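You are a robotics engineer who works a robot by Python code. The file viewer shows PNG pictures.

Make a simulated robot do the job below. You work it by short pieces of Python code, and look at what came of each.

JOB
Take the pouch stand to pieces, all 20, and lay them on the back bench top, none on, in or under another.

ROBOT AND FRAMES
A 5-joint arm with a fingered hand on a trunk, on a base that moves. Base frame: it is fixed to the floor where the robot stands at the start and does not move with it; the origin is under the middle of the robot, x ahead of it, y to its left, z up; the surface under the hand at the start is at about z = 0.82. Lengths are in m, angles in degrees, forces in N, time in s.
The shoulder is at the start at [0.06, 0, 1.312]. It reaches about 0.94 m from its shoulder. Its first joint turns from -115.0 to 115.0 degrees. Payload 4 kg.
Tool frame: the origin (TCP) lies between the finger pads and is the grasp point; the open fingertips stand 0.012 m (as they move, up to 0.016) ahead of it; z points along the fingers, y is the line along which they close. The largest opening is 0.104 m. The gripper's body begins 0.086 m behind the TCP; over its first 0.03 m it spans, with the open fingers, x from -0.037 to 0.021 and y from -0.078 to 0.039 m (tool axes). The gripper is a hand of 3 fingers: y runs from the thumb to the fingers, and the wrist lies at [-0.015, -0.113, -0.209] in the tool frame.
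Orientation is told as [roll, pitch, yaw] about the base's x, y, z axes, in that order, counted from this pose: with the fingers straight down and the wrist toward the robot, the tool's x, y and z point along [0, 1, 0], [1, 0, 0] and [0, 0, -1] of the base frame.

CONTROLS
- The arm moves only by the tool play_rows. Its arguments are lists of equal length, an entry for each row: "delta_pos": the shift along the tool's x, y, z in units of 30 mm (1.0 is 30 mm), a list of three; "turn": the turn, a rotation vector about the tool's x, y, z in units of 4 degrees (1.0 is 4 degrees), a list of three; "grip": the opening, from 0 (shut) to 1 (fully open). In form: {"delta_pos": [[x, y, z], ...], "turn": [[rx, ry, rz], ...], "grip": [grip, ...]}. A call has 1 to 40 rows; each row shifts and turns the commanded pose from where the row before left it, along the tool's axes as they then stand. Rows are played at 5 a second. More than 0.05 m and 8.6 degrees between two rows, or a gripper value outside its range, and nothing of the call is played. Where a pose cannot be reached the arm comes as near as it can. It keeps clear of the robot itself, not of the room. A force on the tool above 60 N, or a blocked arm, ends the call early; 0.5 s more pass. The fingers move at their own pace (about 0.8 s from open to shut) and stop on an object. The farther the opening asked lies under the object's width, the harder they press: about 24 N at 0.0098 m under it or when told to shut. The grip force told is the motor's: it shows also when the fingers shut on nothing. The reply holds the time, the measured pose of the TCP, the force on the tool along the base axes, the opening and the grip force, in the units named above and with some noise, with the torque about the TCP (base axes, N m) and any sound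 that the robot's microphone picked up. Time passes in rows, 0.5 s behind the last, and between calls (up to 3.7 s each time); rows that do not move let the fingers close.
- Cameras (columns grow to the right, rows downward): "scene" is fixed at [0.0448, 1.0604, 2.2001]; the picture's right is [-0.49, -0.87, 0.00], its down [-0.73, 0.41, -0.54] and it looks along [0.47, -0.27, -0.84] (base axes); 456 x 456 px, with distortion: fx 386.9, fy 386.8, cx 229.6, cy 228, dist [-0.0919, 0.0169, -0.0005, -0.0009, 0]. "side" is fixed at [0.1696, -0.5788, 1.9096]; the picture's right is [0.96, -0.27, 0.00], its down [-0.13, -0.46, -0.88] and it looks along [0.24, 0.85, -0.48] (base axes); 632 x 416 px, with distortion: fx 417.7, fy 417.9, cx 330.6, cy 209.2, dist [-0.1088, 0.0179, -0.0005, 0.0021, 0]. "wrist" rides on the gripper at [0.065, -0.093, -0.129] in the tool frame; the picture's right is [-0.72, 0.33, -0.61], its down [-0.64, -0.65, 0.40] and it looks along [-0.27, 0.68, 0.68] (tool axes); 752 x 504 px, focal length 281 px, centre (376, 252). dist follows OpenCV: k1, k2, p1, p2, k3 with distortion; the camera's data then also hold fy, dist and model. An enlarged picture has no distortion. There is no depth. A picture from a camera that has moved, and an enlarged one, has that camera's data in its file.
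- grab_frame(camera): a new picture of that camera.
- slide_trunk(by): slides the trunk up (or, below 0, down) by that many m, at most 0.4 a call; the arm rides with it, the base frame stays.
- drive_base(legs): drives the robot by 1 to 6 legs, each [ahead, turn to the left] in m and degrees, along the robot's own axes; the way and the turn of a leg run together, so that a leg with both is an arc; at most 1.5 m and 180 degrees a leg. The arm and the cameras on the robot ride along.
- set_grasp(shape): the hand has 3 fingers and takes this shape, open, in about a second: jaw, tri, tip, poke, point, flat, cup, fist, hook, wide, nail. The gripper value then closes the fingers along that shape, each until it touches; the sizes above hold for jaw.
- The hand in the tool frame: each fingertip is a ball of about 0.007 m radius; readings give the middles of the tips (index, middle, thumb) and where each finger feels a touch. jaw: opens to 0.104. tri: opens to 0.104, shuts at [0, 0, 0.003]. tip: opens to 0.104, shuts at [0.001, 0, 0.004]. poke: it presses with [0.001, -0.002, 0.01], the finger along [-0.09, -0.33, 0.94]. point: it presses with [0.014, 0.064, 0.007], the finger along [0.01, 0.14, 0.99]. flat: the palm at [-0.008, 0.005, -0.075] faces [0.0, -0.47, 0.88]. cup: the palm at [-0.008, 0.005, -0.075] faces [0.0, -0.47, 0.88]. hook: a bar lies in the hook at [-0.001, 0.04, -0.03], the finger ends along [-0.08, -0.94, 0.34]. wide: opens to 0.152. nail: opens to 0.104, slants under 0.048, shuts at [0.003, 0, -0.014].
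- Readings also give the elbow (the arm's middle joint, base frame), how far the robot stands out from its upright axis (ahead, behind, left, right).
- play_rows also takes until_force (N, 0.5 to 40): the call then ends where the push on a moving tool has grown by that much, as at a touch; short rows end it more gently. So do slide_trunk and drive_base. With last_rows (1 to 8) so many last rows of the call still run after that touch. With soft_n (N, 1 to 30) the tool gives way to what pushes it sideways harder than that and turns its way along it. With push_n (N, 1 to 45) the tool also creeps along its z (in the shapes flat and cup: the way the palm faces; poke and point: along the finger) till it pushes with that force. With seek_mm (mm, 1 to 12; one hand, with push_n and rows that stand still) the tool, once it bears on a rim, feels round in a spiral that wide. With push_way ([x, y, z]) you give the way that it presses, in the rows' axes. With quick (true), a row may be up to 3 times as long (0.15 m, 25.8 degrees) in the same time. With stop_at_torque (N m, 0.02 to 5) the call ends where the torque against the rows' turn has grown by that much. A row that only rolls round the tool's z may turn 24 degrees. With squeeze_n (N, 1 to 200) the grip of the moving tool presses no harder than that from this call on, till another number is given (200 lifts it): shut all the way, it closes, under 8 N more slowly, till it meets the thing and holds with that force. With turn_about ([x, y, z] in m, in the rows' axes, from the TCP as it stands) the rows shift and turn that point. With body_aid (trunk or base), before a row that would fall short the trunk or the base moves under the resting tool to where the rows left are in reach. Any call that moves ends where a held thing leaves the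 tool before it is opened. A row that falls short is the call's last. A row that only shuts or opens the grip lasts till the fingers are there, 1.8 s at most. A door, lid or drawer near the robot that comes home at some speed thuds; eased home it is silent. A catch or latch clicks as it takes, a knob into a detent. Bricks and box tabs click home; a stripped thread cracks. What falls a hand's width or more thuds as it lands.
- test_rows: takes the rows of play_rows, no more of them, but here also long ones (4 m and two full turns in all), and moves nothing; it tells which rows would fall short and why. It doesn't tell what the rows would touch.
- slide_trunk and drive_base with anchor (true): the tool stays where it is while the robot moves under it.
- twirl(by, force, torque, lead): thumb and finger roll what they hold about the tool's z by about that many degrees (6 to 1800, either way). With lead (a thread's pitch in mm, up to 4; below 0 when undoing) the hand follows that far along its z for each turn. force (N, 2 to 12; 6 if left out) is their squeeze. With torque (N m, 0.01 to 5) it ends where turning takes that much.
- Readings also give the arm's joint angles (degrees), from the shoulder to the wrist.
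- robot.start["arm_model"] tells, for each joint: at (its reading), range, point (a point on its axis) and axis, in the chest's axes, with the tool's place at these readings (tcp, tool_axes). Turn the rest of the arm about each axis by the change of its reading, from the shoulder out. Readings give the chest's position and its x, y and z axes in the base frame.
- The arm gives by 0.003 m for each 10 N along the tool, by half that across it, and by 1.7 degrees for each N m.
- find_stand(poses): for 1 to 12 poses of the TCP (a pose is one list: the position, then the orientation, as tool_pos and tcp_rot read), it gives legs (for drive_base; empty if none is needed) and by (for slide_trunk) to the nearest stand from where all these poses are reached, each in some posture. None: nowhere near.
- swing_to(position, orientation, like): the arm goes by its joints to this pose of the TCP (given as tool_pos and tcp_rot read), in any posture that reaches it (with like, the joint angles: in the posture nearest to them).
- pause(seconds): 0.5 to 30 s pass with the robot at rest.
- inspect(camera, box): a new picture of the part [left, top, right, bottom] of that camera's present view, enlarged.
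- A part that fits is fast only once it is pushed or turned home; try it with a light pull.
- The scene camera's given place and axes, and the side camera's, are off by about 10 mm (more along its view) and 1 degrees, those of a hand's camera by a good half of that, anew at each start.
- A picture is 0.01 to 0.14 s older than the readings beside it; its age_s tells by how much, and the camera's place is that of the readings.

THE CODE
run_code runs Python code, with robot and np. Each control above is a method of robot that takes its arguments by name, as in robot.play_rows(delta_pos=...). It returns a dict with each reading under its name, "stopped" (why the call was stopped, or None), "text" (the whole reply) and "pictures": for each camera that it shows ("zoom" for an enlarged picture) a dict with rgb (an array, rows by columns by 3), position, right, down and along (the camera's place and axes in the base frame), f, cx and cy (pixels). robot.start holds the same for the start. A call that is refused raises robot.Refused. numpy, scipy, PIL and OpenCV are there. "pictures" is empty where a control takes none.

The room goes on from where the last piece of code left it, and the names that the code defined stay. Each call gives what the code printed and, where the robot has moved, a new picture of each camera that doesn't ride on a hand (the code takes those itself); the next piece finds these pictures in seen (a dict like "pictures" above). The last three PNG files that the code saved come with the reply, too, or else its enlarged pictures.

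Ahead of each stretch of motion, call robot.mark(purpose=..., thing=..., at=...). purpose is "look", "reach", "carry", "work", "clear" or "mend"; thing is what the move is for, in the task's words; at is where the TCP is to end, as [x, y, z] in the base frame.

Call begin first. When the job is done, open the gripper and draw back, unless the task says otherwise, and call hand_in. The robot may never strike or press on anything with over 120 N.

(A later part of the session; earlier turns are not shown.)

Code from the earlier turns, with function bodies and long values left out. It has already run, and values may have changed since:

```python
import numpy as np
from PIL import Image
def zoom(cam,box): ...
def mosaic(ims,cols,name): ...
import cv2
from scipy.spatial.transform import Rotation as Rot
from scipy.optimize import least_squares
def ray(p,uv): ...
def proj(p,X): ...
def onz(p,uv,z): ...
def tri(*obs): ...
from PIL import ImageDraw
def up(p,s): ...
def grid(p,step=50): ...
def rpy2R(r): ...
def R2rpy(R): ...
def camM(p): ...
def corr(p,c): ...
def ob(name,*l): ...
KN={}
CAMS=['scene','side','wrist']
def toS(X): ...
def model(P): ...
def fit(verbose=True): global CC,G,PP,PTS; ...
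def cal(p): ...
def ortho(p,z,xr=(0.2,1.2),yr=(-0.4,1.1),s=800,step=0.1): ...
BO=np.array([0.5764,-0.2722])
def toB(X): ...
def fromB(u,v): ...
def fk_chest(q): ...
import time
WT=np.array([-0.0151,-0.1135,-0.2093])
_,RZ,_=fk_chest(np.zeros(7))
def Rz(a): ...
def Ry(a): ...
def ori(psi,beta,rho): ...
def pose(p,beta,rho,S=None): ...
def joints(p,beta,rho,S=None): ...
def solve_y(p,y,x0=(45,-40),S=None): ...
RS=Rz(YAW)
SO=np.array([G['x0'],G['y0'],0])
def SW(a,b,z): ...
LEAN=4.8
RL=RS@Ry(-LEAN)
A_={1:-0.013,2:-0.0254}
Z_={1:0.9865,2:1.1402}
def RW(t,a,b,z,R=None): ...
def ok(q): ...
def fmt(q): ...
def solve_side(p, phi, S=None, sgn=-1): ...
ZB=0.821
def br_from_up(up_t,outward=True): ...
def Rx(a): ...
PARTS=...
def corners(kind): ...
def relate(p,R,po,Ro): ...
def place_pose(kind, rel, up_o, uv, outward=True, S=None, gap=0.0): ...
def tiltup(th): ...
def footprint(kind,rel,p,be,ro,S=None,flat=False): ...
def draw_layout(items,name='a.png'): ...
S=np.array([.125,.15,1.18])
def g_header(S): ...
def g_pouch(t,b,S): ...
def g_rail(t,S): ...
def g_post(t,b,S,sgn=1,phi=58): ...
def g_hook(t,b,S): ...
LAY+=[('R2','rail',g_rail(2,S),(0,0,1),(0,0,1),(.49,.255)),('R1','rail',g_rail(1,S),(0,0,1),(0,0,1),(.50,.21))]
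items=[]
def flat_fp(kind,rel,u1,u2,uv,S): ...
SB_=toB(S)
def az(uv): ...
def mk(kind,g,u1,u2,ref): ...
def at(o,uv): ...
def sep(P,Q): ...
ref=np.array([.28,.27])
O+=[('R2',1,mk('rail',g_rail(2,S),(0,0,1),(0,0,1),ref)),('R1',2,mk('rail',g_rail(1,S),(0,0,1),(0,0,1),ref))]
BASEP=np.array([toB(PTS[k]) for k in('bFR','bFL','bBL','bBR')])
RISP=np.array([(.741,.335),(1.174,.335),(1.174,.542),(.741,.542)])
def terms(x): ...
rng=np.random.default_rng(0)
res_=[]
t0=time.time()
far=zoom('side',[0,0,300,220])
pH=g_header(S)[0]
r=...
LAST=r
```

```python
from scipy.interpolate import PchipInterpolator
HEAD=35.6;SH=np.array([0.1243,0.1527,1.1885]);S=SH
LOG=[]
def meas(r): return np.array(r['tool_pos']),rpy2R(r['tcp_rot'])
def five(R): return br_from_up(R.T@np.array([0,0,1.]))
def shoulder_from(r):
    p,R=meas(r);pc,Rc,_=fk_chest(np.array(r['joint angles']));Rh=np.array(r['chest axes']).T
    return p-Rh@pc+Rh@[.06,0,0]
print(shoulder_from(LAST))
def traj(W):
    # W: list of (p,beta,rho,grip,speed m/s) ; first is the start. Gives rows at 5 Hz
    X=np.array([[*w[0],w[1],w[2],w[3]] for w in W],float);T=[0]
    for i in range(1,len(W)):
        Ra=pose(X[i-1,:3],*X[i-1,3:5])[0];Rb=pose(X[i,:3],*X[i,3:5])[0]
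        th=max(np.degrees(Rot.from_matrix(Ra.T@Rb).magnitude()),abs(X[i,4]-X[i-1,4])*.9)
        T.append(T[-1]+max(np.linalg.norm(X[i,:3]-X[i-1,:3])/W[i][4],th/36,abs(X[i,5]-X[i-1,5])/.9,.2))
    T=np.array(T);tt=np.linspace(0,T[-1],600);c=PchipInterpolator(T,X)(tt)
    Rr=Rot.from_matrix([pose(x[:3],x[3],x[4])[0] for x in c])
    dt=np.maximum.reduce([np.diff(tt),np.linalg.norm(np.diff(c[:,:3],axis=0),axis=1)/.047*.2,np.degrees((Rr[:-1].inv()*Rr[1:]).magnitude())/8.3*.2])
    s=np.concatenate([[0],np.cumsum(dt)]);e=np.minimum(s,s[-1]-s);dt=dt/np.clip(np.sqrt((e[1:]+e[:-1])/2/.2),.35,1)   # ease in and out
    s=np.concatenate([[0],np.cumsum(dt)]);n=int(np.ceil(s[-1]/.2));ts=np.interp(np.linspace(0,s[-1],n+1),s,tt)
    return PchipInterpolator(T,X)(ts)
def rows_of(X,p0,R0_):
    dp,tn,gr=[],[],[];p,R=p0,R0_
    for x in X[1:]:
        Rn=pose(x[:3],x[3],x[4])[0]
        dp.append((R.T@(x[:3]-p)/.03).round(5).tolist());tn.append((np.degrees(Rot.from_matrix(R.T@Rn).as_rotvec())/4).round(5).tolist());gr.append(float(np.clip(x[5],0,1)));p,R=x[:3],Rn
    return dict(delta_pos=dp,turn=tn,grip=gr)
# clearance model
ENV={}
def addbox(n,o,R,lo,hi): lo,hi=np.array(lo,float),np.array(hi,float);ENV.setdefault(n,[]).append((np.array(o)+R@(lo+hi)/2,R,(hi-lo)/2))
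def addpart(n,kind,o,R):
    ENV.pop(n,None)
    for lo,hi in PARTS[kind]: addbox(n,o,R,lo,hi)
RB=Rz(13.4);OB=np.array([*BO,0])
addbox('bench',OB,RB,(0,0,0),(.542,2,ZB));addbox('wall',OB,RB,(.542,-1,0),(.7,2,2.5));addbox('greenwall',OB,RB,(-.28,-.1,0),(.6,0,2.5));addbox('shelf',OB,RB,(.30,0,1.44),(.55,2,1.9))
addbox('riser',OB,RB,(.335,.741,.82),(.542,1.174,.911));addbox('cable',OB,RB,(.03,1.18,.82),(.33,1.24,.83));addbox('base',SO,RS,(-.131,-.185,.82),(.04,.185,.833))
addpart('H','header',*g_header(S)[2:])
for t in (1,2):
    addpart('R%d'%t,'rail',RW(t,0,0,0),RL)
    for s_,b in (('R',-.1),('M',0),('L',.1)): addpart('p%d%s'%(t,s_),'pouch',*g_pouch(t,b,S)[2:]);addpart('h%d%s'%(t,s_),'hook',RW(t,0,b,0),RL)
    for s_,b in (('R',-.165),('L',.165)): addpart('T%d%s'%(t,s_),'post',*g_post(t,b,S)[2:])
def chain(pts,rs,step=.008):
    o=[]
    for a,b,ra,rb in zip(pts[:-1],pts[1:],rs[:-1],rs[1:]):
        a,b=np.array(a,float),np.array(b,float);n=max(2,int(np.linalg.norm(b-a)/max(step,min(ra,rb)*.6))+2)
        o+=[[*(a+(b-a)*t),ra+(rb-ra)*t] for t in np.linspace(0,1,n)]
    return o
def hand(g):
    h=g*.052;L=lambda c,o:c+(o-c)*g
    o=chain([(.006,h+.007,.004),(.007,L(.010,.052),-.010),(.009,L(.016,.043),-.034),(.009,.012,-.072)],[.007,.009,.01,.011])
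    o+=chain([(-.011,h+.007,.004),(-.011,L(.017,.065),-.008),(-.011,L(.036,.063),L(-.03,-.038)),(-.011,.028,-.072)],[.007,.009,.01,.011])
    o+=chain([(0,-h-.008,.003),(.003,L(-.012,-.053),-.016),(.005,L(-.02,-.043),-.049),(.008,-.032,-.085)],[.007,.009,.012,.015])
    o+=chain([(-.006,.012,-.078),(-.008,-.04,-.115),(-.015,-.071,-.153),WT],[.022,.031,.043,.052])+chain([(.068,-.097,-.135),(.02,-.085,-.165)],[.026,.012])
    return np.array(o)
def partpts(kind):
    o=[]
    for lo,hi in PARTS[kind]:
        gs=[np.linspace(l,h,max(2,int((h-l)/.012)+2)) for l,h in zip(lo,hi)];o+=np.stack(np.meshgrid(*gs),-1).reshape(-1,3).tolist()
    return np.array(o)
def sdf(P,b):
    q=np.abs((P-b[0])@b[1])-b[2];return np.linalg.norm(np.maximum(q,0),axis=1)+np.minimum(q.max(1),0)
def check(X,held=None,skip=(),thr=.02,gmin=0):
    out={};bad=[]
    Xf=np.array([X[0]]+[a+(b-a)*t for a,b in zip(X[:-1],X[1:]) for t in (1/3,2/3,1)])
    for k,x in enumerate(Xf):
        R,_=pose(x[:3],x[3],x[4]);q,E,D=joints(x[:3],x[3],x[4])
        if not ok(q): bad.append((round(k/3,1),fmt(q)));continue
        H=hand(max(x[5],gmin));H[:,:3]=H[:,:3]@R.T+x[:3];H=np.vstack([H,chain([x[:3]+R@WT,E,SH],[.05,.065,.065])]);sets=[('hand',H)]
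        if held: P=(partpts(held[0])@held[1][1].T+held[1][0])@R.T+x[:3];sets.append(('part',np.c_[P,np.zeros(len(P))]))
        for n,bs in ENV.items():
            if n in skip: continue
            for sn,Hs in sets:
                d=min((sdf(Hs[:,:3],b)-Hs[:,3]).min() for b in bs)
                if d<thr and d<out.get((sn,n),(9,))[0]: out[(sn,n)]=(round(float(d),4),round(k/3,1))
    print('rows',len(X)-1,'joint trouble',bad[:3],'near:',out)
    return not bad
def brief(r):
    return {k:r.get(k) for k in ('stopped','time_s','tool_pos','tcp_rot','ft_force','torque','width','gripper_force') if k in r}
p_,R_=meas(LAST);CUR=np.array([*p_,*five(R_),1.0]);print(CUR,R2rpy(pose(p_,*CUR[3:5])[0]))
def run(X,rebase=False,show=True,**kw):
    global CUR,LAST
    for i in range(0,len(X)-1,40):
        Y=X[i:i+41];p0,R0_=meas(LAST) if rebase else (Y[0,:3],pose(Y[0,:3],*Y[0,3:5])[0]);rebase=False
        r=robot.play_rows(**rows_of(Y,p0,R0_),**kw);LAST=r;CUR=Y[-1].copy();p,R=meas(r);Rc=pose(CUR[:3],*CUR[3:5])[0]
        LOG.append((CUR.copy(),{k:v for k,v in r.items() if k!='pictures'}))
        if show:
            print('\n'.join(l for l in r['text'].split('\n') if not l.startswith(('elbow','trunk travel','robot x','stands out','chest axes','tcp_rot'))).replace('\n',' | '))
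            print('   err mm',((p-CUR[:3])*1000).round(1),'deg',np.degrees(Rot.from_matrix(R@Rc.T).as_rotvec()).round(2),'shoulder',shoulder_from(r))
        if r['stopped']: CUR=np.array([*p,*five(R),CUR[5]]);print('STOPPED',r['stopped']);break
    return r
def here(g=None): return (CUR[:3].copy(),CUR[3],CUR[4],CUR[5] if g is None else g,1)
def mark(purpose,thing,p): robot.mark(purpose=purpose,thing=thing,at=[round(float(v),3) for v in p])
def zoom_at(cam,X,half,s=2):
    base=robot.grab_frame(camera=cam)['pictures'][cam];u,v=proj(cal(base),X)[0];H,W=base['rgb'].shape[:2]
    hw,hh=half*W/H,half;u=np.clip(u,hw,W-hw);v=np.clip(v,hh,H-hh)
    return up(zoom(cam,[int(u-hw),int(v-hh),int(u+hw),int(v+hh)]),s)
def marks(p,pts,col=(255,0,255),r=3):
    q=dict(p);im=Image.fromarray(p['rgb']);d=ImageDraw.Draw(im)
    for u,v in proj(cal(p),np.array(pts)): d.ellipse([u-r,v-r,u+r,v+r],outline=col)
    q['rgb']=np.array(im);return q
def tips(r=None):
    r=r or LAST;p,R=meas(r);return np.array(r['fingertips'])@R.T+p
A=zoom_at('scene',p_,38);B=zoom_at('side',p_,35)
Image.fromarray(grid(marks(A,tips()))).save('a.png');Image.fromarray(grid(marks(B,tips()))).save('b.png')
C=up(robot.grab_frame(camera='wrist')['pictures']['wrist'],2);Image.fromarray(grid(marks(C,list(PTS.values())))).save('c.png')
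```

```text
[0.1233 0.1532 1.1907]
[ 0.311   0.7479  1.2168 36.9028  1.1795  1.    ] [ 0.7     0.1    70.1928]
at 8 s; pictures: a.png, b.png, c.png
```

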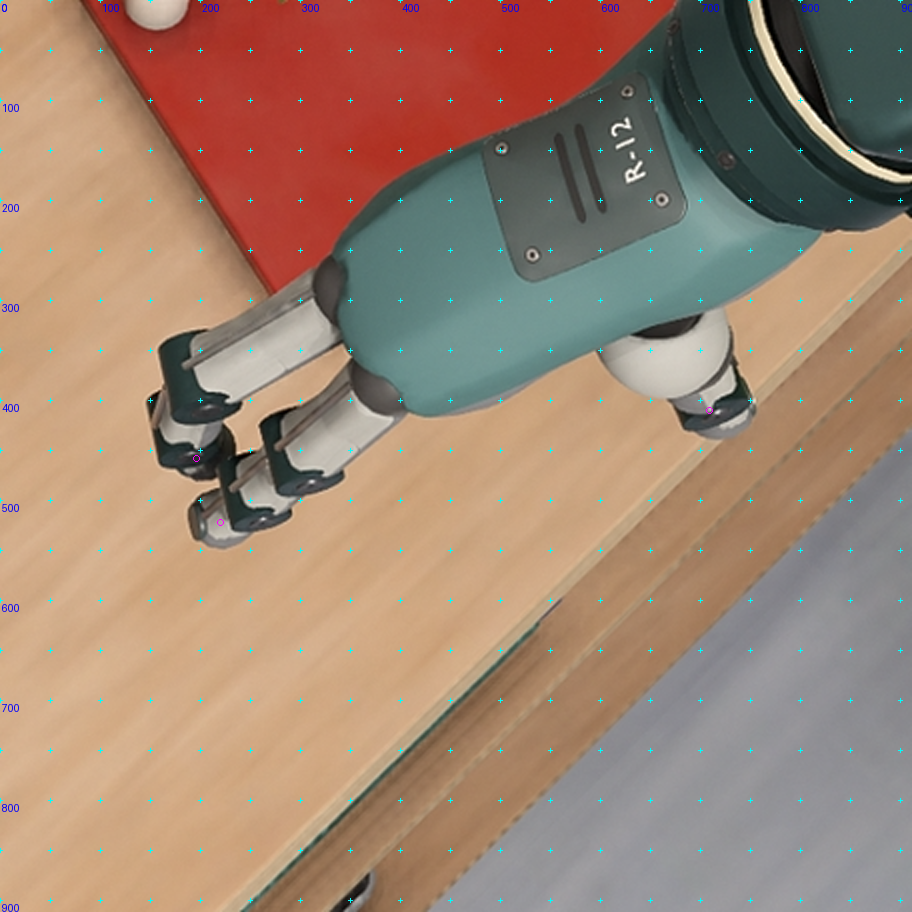

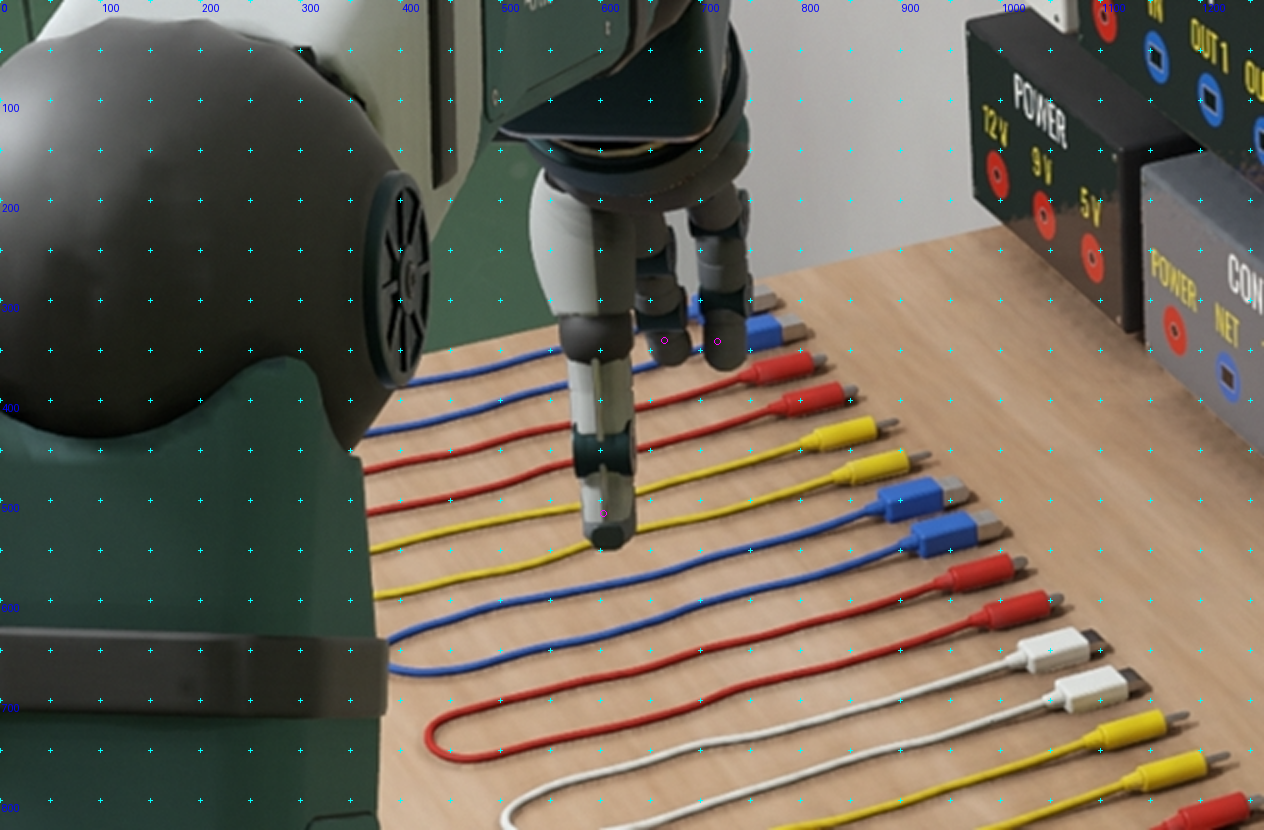

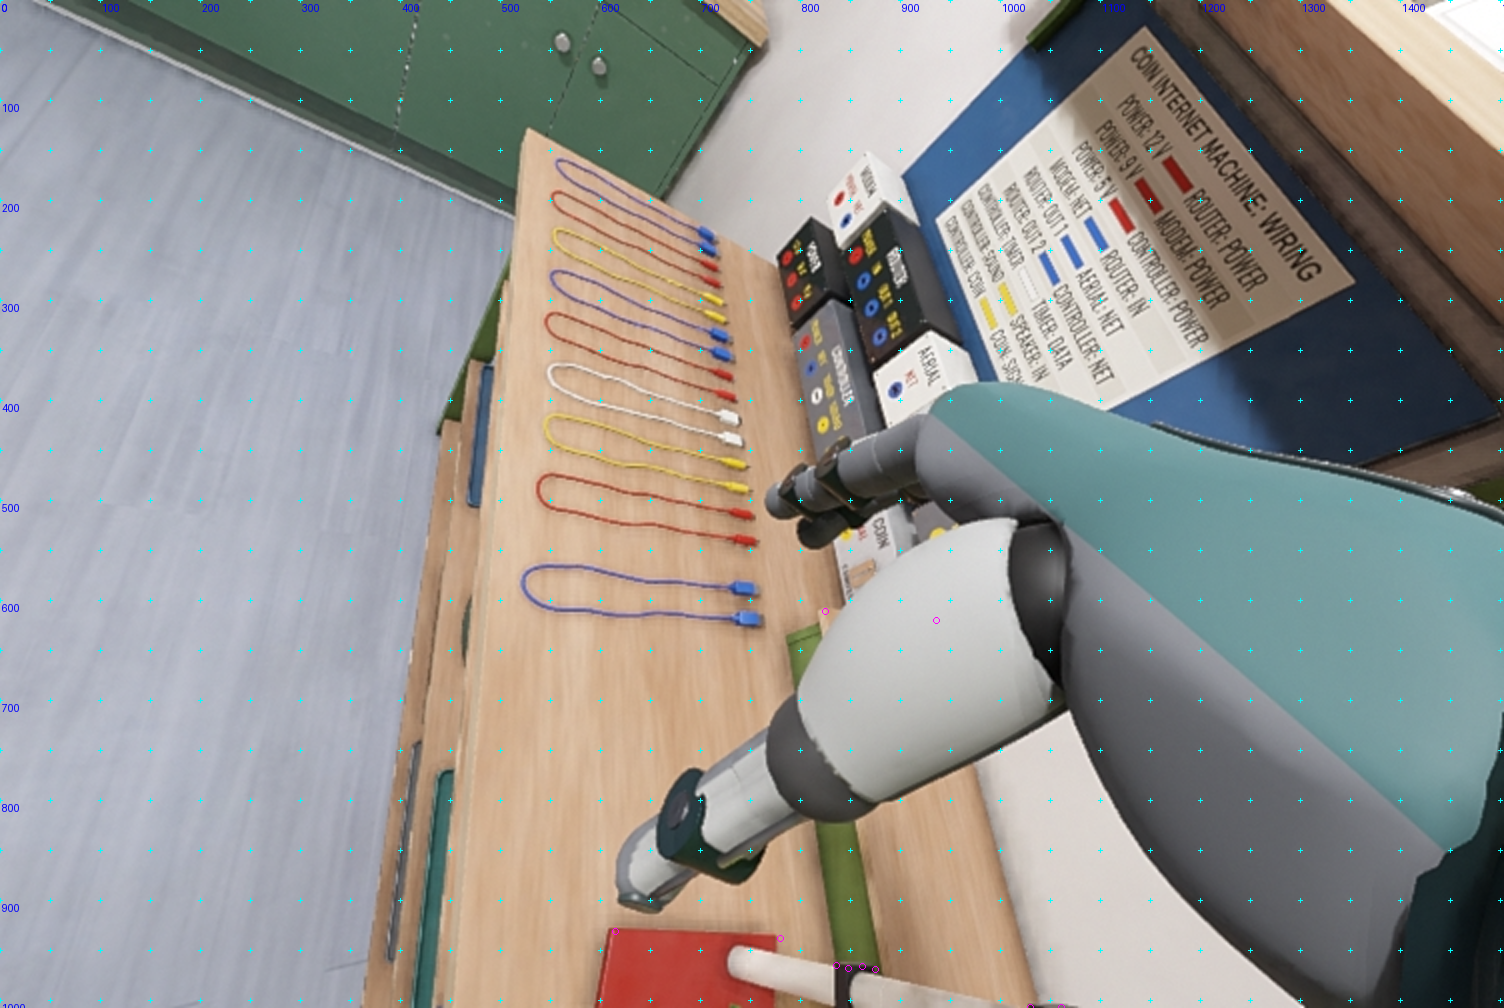

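```python
for n,t in zip(['idx1','mid1','th1'],tips()): KN[n]=t
ob('idx1',A,(220,520),B,(668,344));ob('mid1',A,(205,453),B,(724,348));ob('th1',A,(720,408),B,(608,520))
ob('bFL',C,(610,929));ob('bBL',C,(777,936))
free=fit(False);print({k:round(float(v),4) for k,v in G.items()})
for c in CAMS: print(c,CC[c][:3]*1000,np.degrees(CC[c][3:]))
YAW=np.degrees(G['yaw']);RS=Rz(YAW);SO=np.array([G['x0'],G['y0'],0]);RL=RS@Ry(-LEAN);A_={1:G['a1'],2:G['a2']};Z_={1:G['r1t'],2:G['r2t']}
SH[:]=[.1238,.1528,1.1900]
pg,xg,po,Ro=g_header(SH);Rg,_=pose(pg,*xg)
pre=pg-Rg[:,2]*.05
X=traj([here(),(np.array([.47,.57,1.29]),48,28,.55,.25),(pre,*xg,.36,.18)])
good=check(X)
print(robot.test_rows(**rows_of(X,*meas(LAST)))['text'])
if good:
    mark('reach','header sign of the pouch stand',pg);run(X,rebase=True)
    A=zoom_at('scene',CUR[:3],38);B=zoom_at('side',CUR[:3],35)
    Image.fromarray(grid(marks(A,tips()))).save('a.png');Image.fromarray(grid(marks(B,tips()))).save('b.png')
    C=up(robot.grab_frame(camera='wrist')['pictures']['wrist'],2);Image.fromarray(grid(marks(C,list(PTS.values())))).save('c.png')
```

```text
{'x0': 0.5987, 'y0': 0.4641, 'yaw': -0.0166, 'sl_b': 0.1654, 'sl_dz': 0.0508, 'h_b': 0.1552, 'h_a': 0.0024, 'h_dz': 0.0847, 'r_b': 0.1796, 'r_a': 0.0125, 'r2t': 1.1398, 'r1t': 0.9855, 'rth': 0.0129, 'pitch': 0.1001, 'tip_a': -0.0596, 'tip_dz': 0.01, 'root_a': -0.0122, 'root_dz': 0.0086, 'bF': -0.1308, 'bB': 0.04, 'b_b': 0.1846, 'b_z': 0.8302, 'a1': -0.0123, 'b1': 0.0003, 'a2': -0.0243, 'b2': 0.0006, 'tl1': -0.0525, 'tl2': -0.1125, 'tlh': -0.1069, 'ah': -0.0012, 'bh': -0.0001, 'yw1': 0.0008, 'yw2': 0.0006, 'ywh': 0.0009}
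scene [ -1.8068 -10.6651  -4.7055] [-0.4879  0.3544  0.1795]
side [ 2.8405  5.0088 -2.6431] [ 0.0092  0.5465 -0.1665]
wrist [ 0.392  -5.5704  4.325 ] [ 0.1396 -0.2352  0.3819]
rows 13 joint trouble [] near: {('hand', 'H'): (0.0182, 12.7)}
every row is in reach
fingertips at the last pose, as now bent (base frame): [[0.62, 0.441, 1.252], [0.621, 0.427, 1.242], [0.504, 0.442, 1.237]]
time_s: 11.3 | tool_pos: [0.5611, 0.4385, 1.2459] | ft_force: [-0.3, -0.2, 0.5] | torque: [0.0, -0.01, 0.01] | width: 0.0361 | gripper_force: 0.2 | shape: jaw | fingertips: [[0.0061, 0.0228, 0.0036], [-0.0111, 0.0248, 0.0027], [-0.0002, -0.0245, 0.0038]] | joint angles: [6.3, -4.3, 0.0, 121.6, 0.0, 10.0, 41.8] | joints allow a turn about the tool's z of: [0.0, 0.0] | chest position: [0.0746, 0.1175, 1.1905]
   err mm [-1.7  0.3 -0.7] deg [ 0.12 -0.31  0.16] shoulder [0.123  0.1534 1.1896]
at 11 s; pictures: scene, side, a.png, b.png, c.png
```

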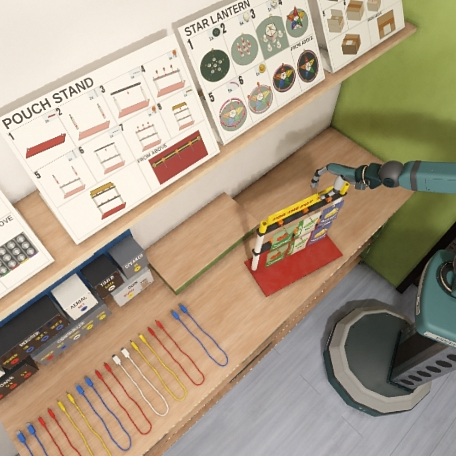

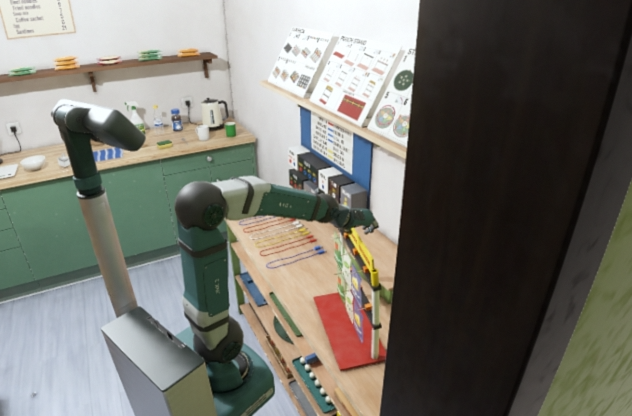

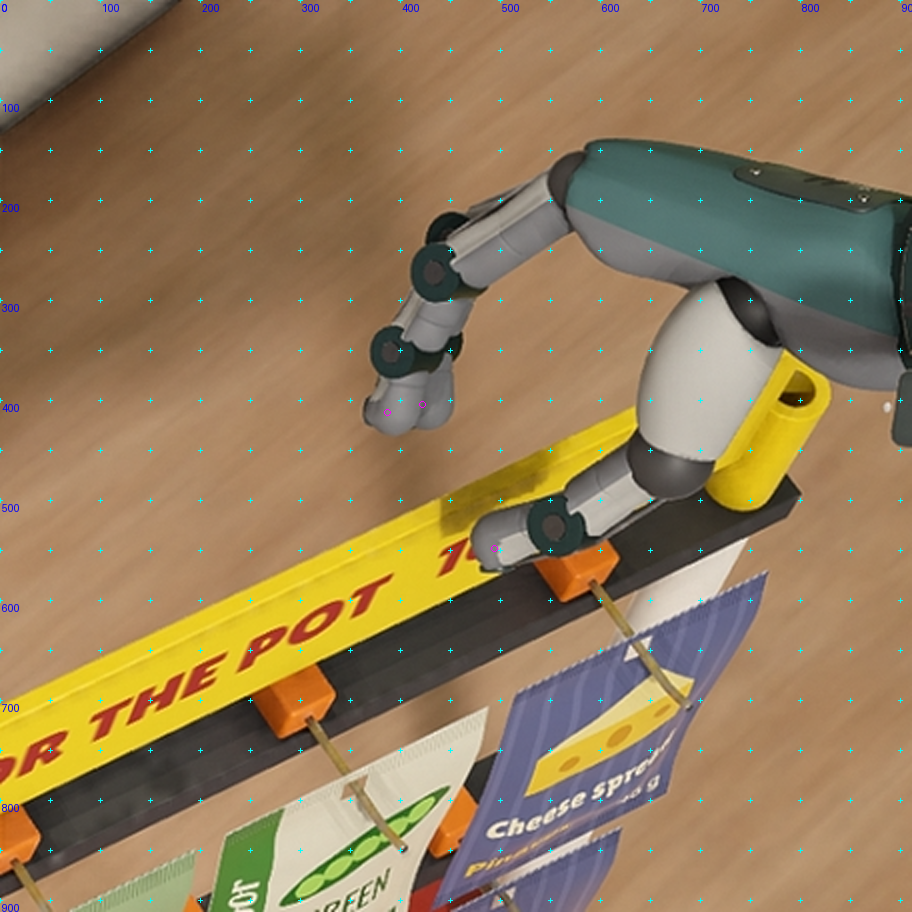

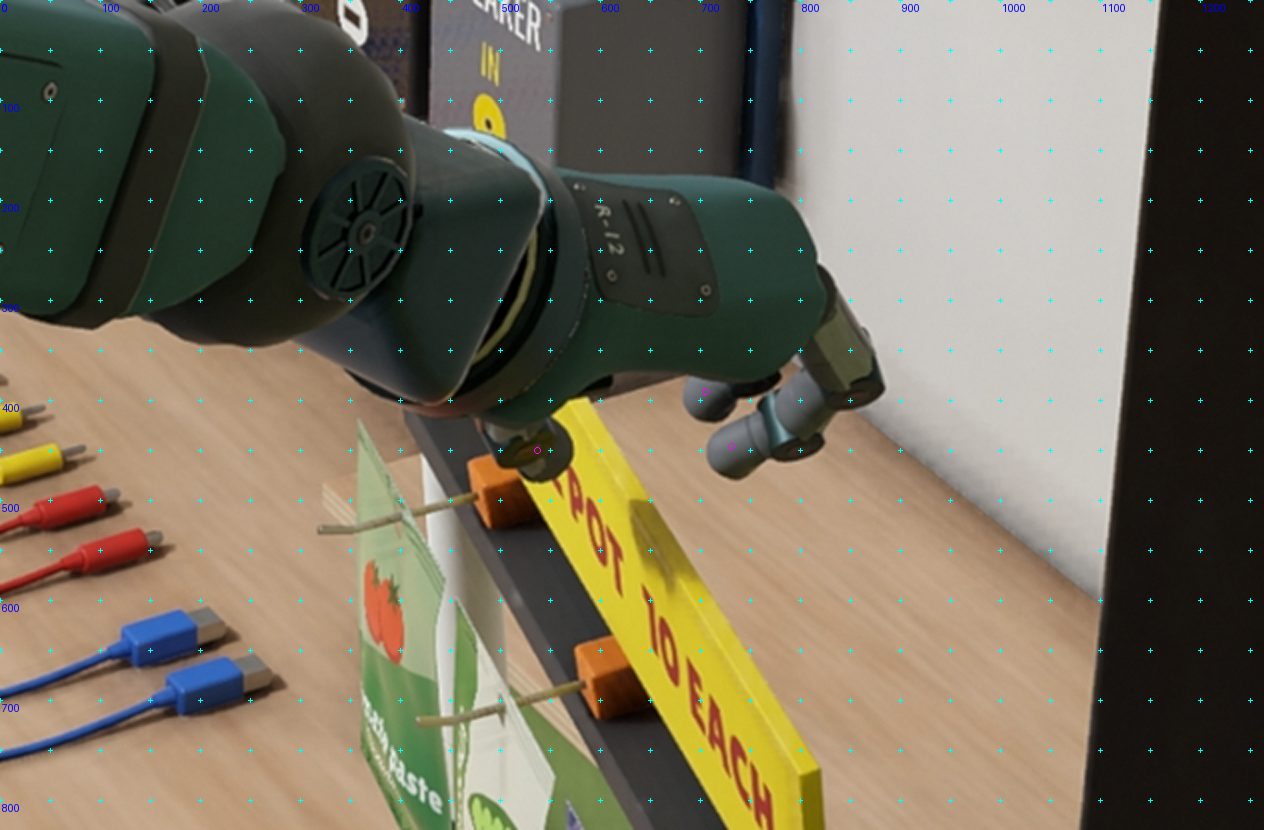

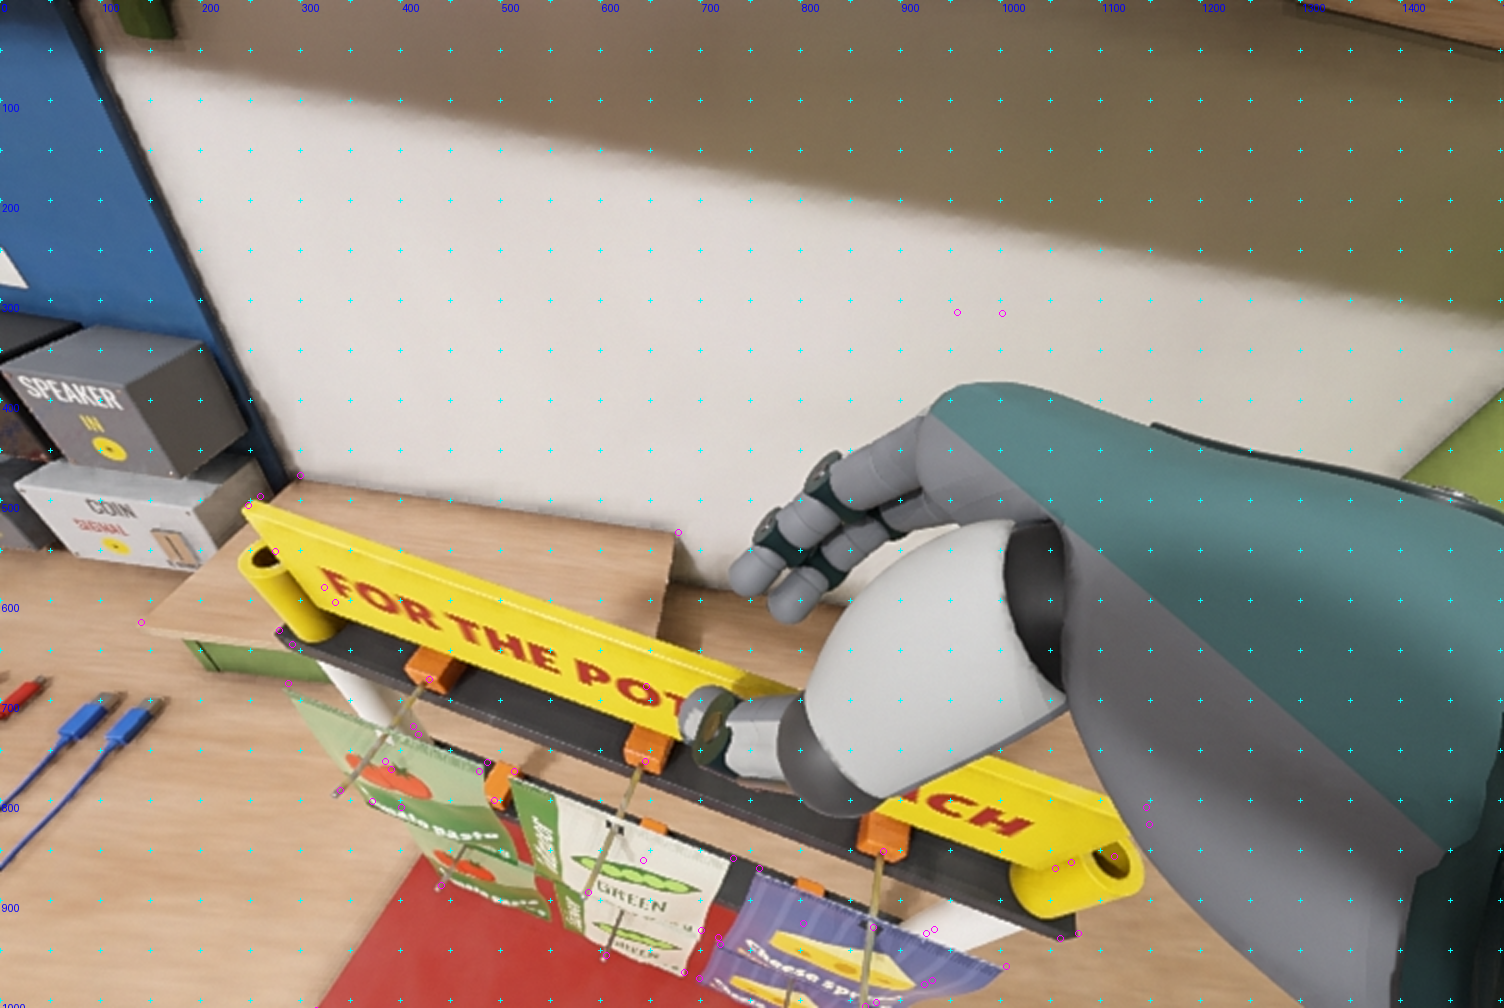

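```python
for n,t in zip(['idx2','mid2','th2'],tips()): KN[n]=t
ob('idx2',A,(394,410),B,(708,397),C,(751,574));ob('mid2',A,(428,404),B,(734,452),C,(795,596));ob('th2',A,(499,541),B,(544,455),C,(708,713))
for n,uv in dict(hLf=(243,510),hLb=(256,500),slL=(266,558),slR=(1110,861),t2L=(335,795),t2M=(588,896),t1L=(438,889),t1M=(604,961),o2L=(424,685),o2M=(641,765),o2R=(882,853),p2L_TL=(284,688),p2M_TL=(510,777),p2M_TR=(731,861),p2R_TL=(759,872),p2R_TR=(1003,969),riBL=(296,482),riBR=(675,534),riFL=(146,628),r2Rft=(1078,937)).items(): ob(n,C,uv)
free=fit(True)
YAW=np.degrees(G['yaw']);RS=Rz(YAW);SO=np.array([G['x0'],G['y0'],0]);RL=RS@Ry(-LEAN);A_={1:G['a1'],2:G['a2']};Z_={1:G['r1t'],2:G['r2t']}
for n in free: print(n,toS(PTS[n]))
for n,a,b in [('idx dist',(393,352),(745,380)),('mid dist',(440,342),(790,425)),('mid mid',(452,235),(855,378))]:
    X,e=tri((cal(A),a),(cal(B),b));p,R=meas(LAST);print(n,R.T@(X-p),e)
```

```text
bFR scene [-0.3002  2.8484]
idx0 scene [2.4059 0.4022]
idx0 side [0.5953 2.4496]
idx0 wrist [0.8553 2.5028]
idx1 scene [ 0.8707 -1.3138]
th1 scene [-2.267  -0.7772]
bFL wrist [3.5679 0.1054]
bBL wrist [2.6779 0.4716]
mid2 wrist [-0.9749  1.6278]
th2 scene [0.2321 1.577 ]
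th2 wrist [0.0653 2.2401]
slL wrist [ 2.6363 -1.2561]
t2M wrist [-1.5303  0.3771]
o2L wrist [ 0.85 -1.25]
riBL wrist [ 3.1599 -5.046 ]
riBR wrist [1.7627 0.4286]
riFL wrist [-8.3855 -3.2297]
scene [  1.1667 -12.8561  -5.3472] [-0.6501  0.168   0.0372]
side [7.1809 4.4808 1.4592] [ 0.0103  0.3407 -0.1605]
wrist [ 0.3112 -6.2282  5.4216] [ 0.3    -0.4149  0.3737]
{'x0': (0.5979, 0.0019), 'y0': (0.467, 0.0009), 'yaw': (-0.0134, 0.003), 'sl_b': (0.165, 0.0006), 'sl_dz': (0.0505, 0.0008), 'h_b': (0.1549, 0.0004), 'h_a': (0.0025, 0.0002), 'h_dz': (0.0845, 0.0007), 'r_b': (0.1793, 0.0003), 'r_a': (0.0125, 0.0002), 'r2t': (1.1398, 0.0008), 'r1t': (0.9856, 0.0012), 'rth': (0.0129, 0.0006), 'pitch': (0.1, 0.0002), 'tip_a': (-0.0595, 0.0004), 'tip_dz': (0.0098, 0.0012), 'root_a': (-0.0122, 0.0005), 'root_dz': (0.0085, 0.0006), 'bF': (-0.1304, 0.0017), 'bB': (0.04, 0.001), 'b_b': (0.1844, 0.0006), 'b_z': (0.8303, 0.0017), 'a1': (-0.0119, 0.0016), 'b1': (-0.0002, 0.0007), 'a2': (-0.0236, 0.0017), 'b2': (-0.0003, 0.0008), 'tl1': (-0.05, 0.021), 'tl2': (-0.109, 0.0214), 'tlh': (-0.0997, 0.0126), 'ah': (-0.0017, 0.001), 'bh': (0.0, 0.0003), 'yw1': (0.0005, 0.0031), 'yw2': (0.0005, 0.0029), 'ywh': (0.0009, 0.0031)}
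p1L_TL [-0.0472  0.1443  0.9983]
p1M_BR [-0.0448 -0.0451  0.8791]
p1M_TR [-0.0473 -0.0449  0.9991]
p1R_BL [-0.0446 -0.0558  0.8793]
p1R_BR [-0.0448 -0.1448  0.8791]
p1R_TL [-0.047  -0.0547  0.9984]
p1R_TR [-0.047  -0.1446  0.9985]
p2L_BL [-0.0576  0.1445  1.0315]
p2L_TL [-0.0597  0.1439  1.1514]
p2L_TR [-0.0597  0.055   1.1502]
p2M_TL [-0.0592  0.0439  1.1499]
p2M_TR [-0.0597 -0.0451  1.1515]
p2R_BL [-0.0569 -0.0556  1.0302]
p2R_BR [-0.0575 -0.1448  1.0319]
p2R_TL [-0.0594 -0.0553  1.1506]
p2R_TR [-0.0596 -0.1447  1.1505]
riBL [0.229  0.5382 0.9079]
riBR [0.3325 0.1151 0.9082]
riFL [0.0262 0.4862 0.9082]
riFR [0.1303 0.0645 0.9079]
idx dist [ 0.0048  0.0333 -0.005 ] [0.002, 0.002]
mid dist [-0.0134  0.0368 -0.0094] [0.001, 0.001]
mid mid [-0.0126  0.0539 -0.03  ] [0.0015, 0.0015]
at 11 s; pictures: none, as the robot has not moved
```

```python
def hand(g):
    h=g*.052;L=lambda c,o:c+(o-c)*g
    o=chain([(.006,h+.007,.004),(.007,L(.016,.054),-.008),(.009,L(.026,.046),-.032),(.009,.012,-.072)],[.007,.009,.01,.011])
    o+=chain([(-.011,h+.007,.004),(-.011,L(.021,.066),-.007),(-.011,L(.044,.066),L(-.026,-.038)),(-.011,.028,-.068)],[.007,.009,.01,.011])
    o+=chain([(0,-h-.008,.003),(.003,L(-.014,-.053),-.015),(.005,L(-.022,-.043),-.047),(.008,-.032,-.085)],[.007,.009,.012,.015])
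    o+=chain([(-.006,.012,-.078),(-.008,-.04,-.115),(-.015,-.071,-.153),WT],[.022,.031,.043,.052])+chain([(.068,-.097,-.135),(.02,-.085,-.165)],[.026,.012])
    return np.array(o)
SO[1]=0.4662;ZB=0.820
def g_pouch(t,b,S):
    po=SW({2:-.0597,1:-.047}[t],b,{2:1.1508,1:.9986}[t]);Ro=RS;p=po+Ro@[0,-.027,-.006];x,_=solve_y(p,Ro[:,0],(45,40),S);return p,x,po,Ro
for t in (1,2):
    addpart('R%d'%t,'rail',RW(t,0,0,0),RL)
    for s_,b in (('R',-.1),('M',0),('L',.1)): addpart('p%d%s'%(t,s_),'pouch',*g_pouch(t,b,S)[2:]);addpart('h%d%s'%(t,s_),'hook',RW(t,0,b,0),RL)
    for s_,b in (('R',-.165),('L',.165)): addpart('T%d%s'%(t,s_),'post',*g_post(t,b,S)[2:])
def closing(X,g=0.0,n=1):
    x=X[-1].copy();x[5]=g;return np.vstack([X]+[x]*n)
pg,xg,po,Ro=g_header(SH);addpart('H','header',po,Ro)
X=traj([here(),(pg,*xg,.28,.08)]);check(X)
mark('reach','header sign of the pouch stand',pg);r=run(closing(X),squeeze_n=20)
REL=relate(*meas(r),po,Ro)
if r['stopped'] is None and 0.001<r['width']<0.009:
    pl=pg+RL[:,2]*.036
    mark('work','header sign: lift it off the post pegs',pl)
    r=run(traj([here(),(pl,*xg,0,.05)]),until_force=6)
A=zoom_at('scene',CUR[:3]-[0,0,.05],60);B=zoom_at('side',CUR[:3]-[0,0,.08],55)
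Image.fromarray(A['rgb']).save('a.png');Image.fromarray(B['rgb']).save('b.png')
C=up(robot.grab_frame(camera='wrist')['pictures']['wrist'],2);Image.fromarray(C['rgb']).save('c.png')
```

```text
rows 5 joint trouble [] near: {('hand', 'H'): (0.0116, 5.0)}
time_s: 14.5 | tool_pos: [0.5672, 0.4649, 1.2033] | ft_force: [1.1, 0.3, -0.2] | torque: [-0.01, -0.03, 0.02] | width: 0.0026 | gripper_force: 19.9 | shape: jaw | fingertips: [[0.0031, 0.0059, 0.0043], [-0.0127, 0.0063, 0.004], [-0.0012, -0.0093, 0.0013]] | touch: [[0.0031, 0.002, 0.0027], [-0.0117, 0.002, 0.0038], [-0.0015, -0.0042, 0.0018]] | joint angles: [4.0, 2.1, 0.0, 122.0, 0.0, 3.3, 41.7] | joints allow a turn about the tool's z of: [0.0, 0.0] | chest position: [0.0747, 0.1176, 1.1904]
   err mm [-0.3 -1.7 -1.2] deg [-0.08 -0.2  -0.14] shoulder [0.1238 0.1521 1.1892]
time_s: 16.6 | tool_pos: [0.5626, 0.4658, 1.2387] | ft_force: [-0.1, -0.1, -1.3] | torque: [-0.01, -0.01, -0.01] | width: 0.002 | gripper_force: 20.1 | shape: jaw | fingertips: [[0.0075, 0.0051, 0.0039], [-0.0127, 0.0063, 0.004], [0.0, -0.0102, 0.0026]] | touch: [[0.0083, 0.001, 0.0029], [-0.0126, 0.0018, 0.0036], [0.0012, -0.0049, 0.003]] | joint angles: [3.8, -1.0, 0.0, 119.1, 0.0, 9.3, 41.9] | joints allow a turn about the tool's z of: [0.0, 0.0] | chest position: [0.0746, 0.1175, 1.1904]
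   err mm [-1.9 -0.8 -1.6] deg [ 0.13 -0.1  -0.19] shoulder [0.1224 0.1527 1.1885]
at 17 s; pictures: scene, side, a.png, b.png, c.png
```

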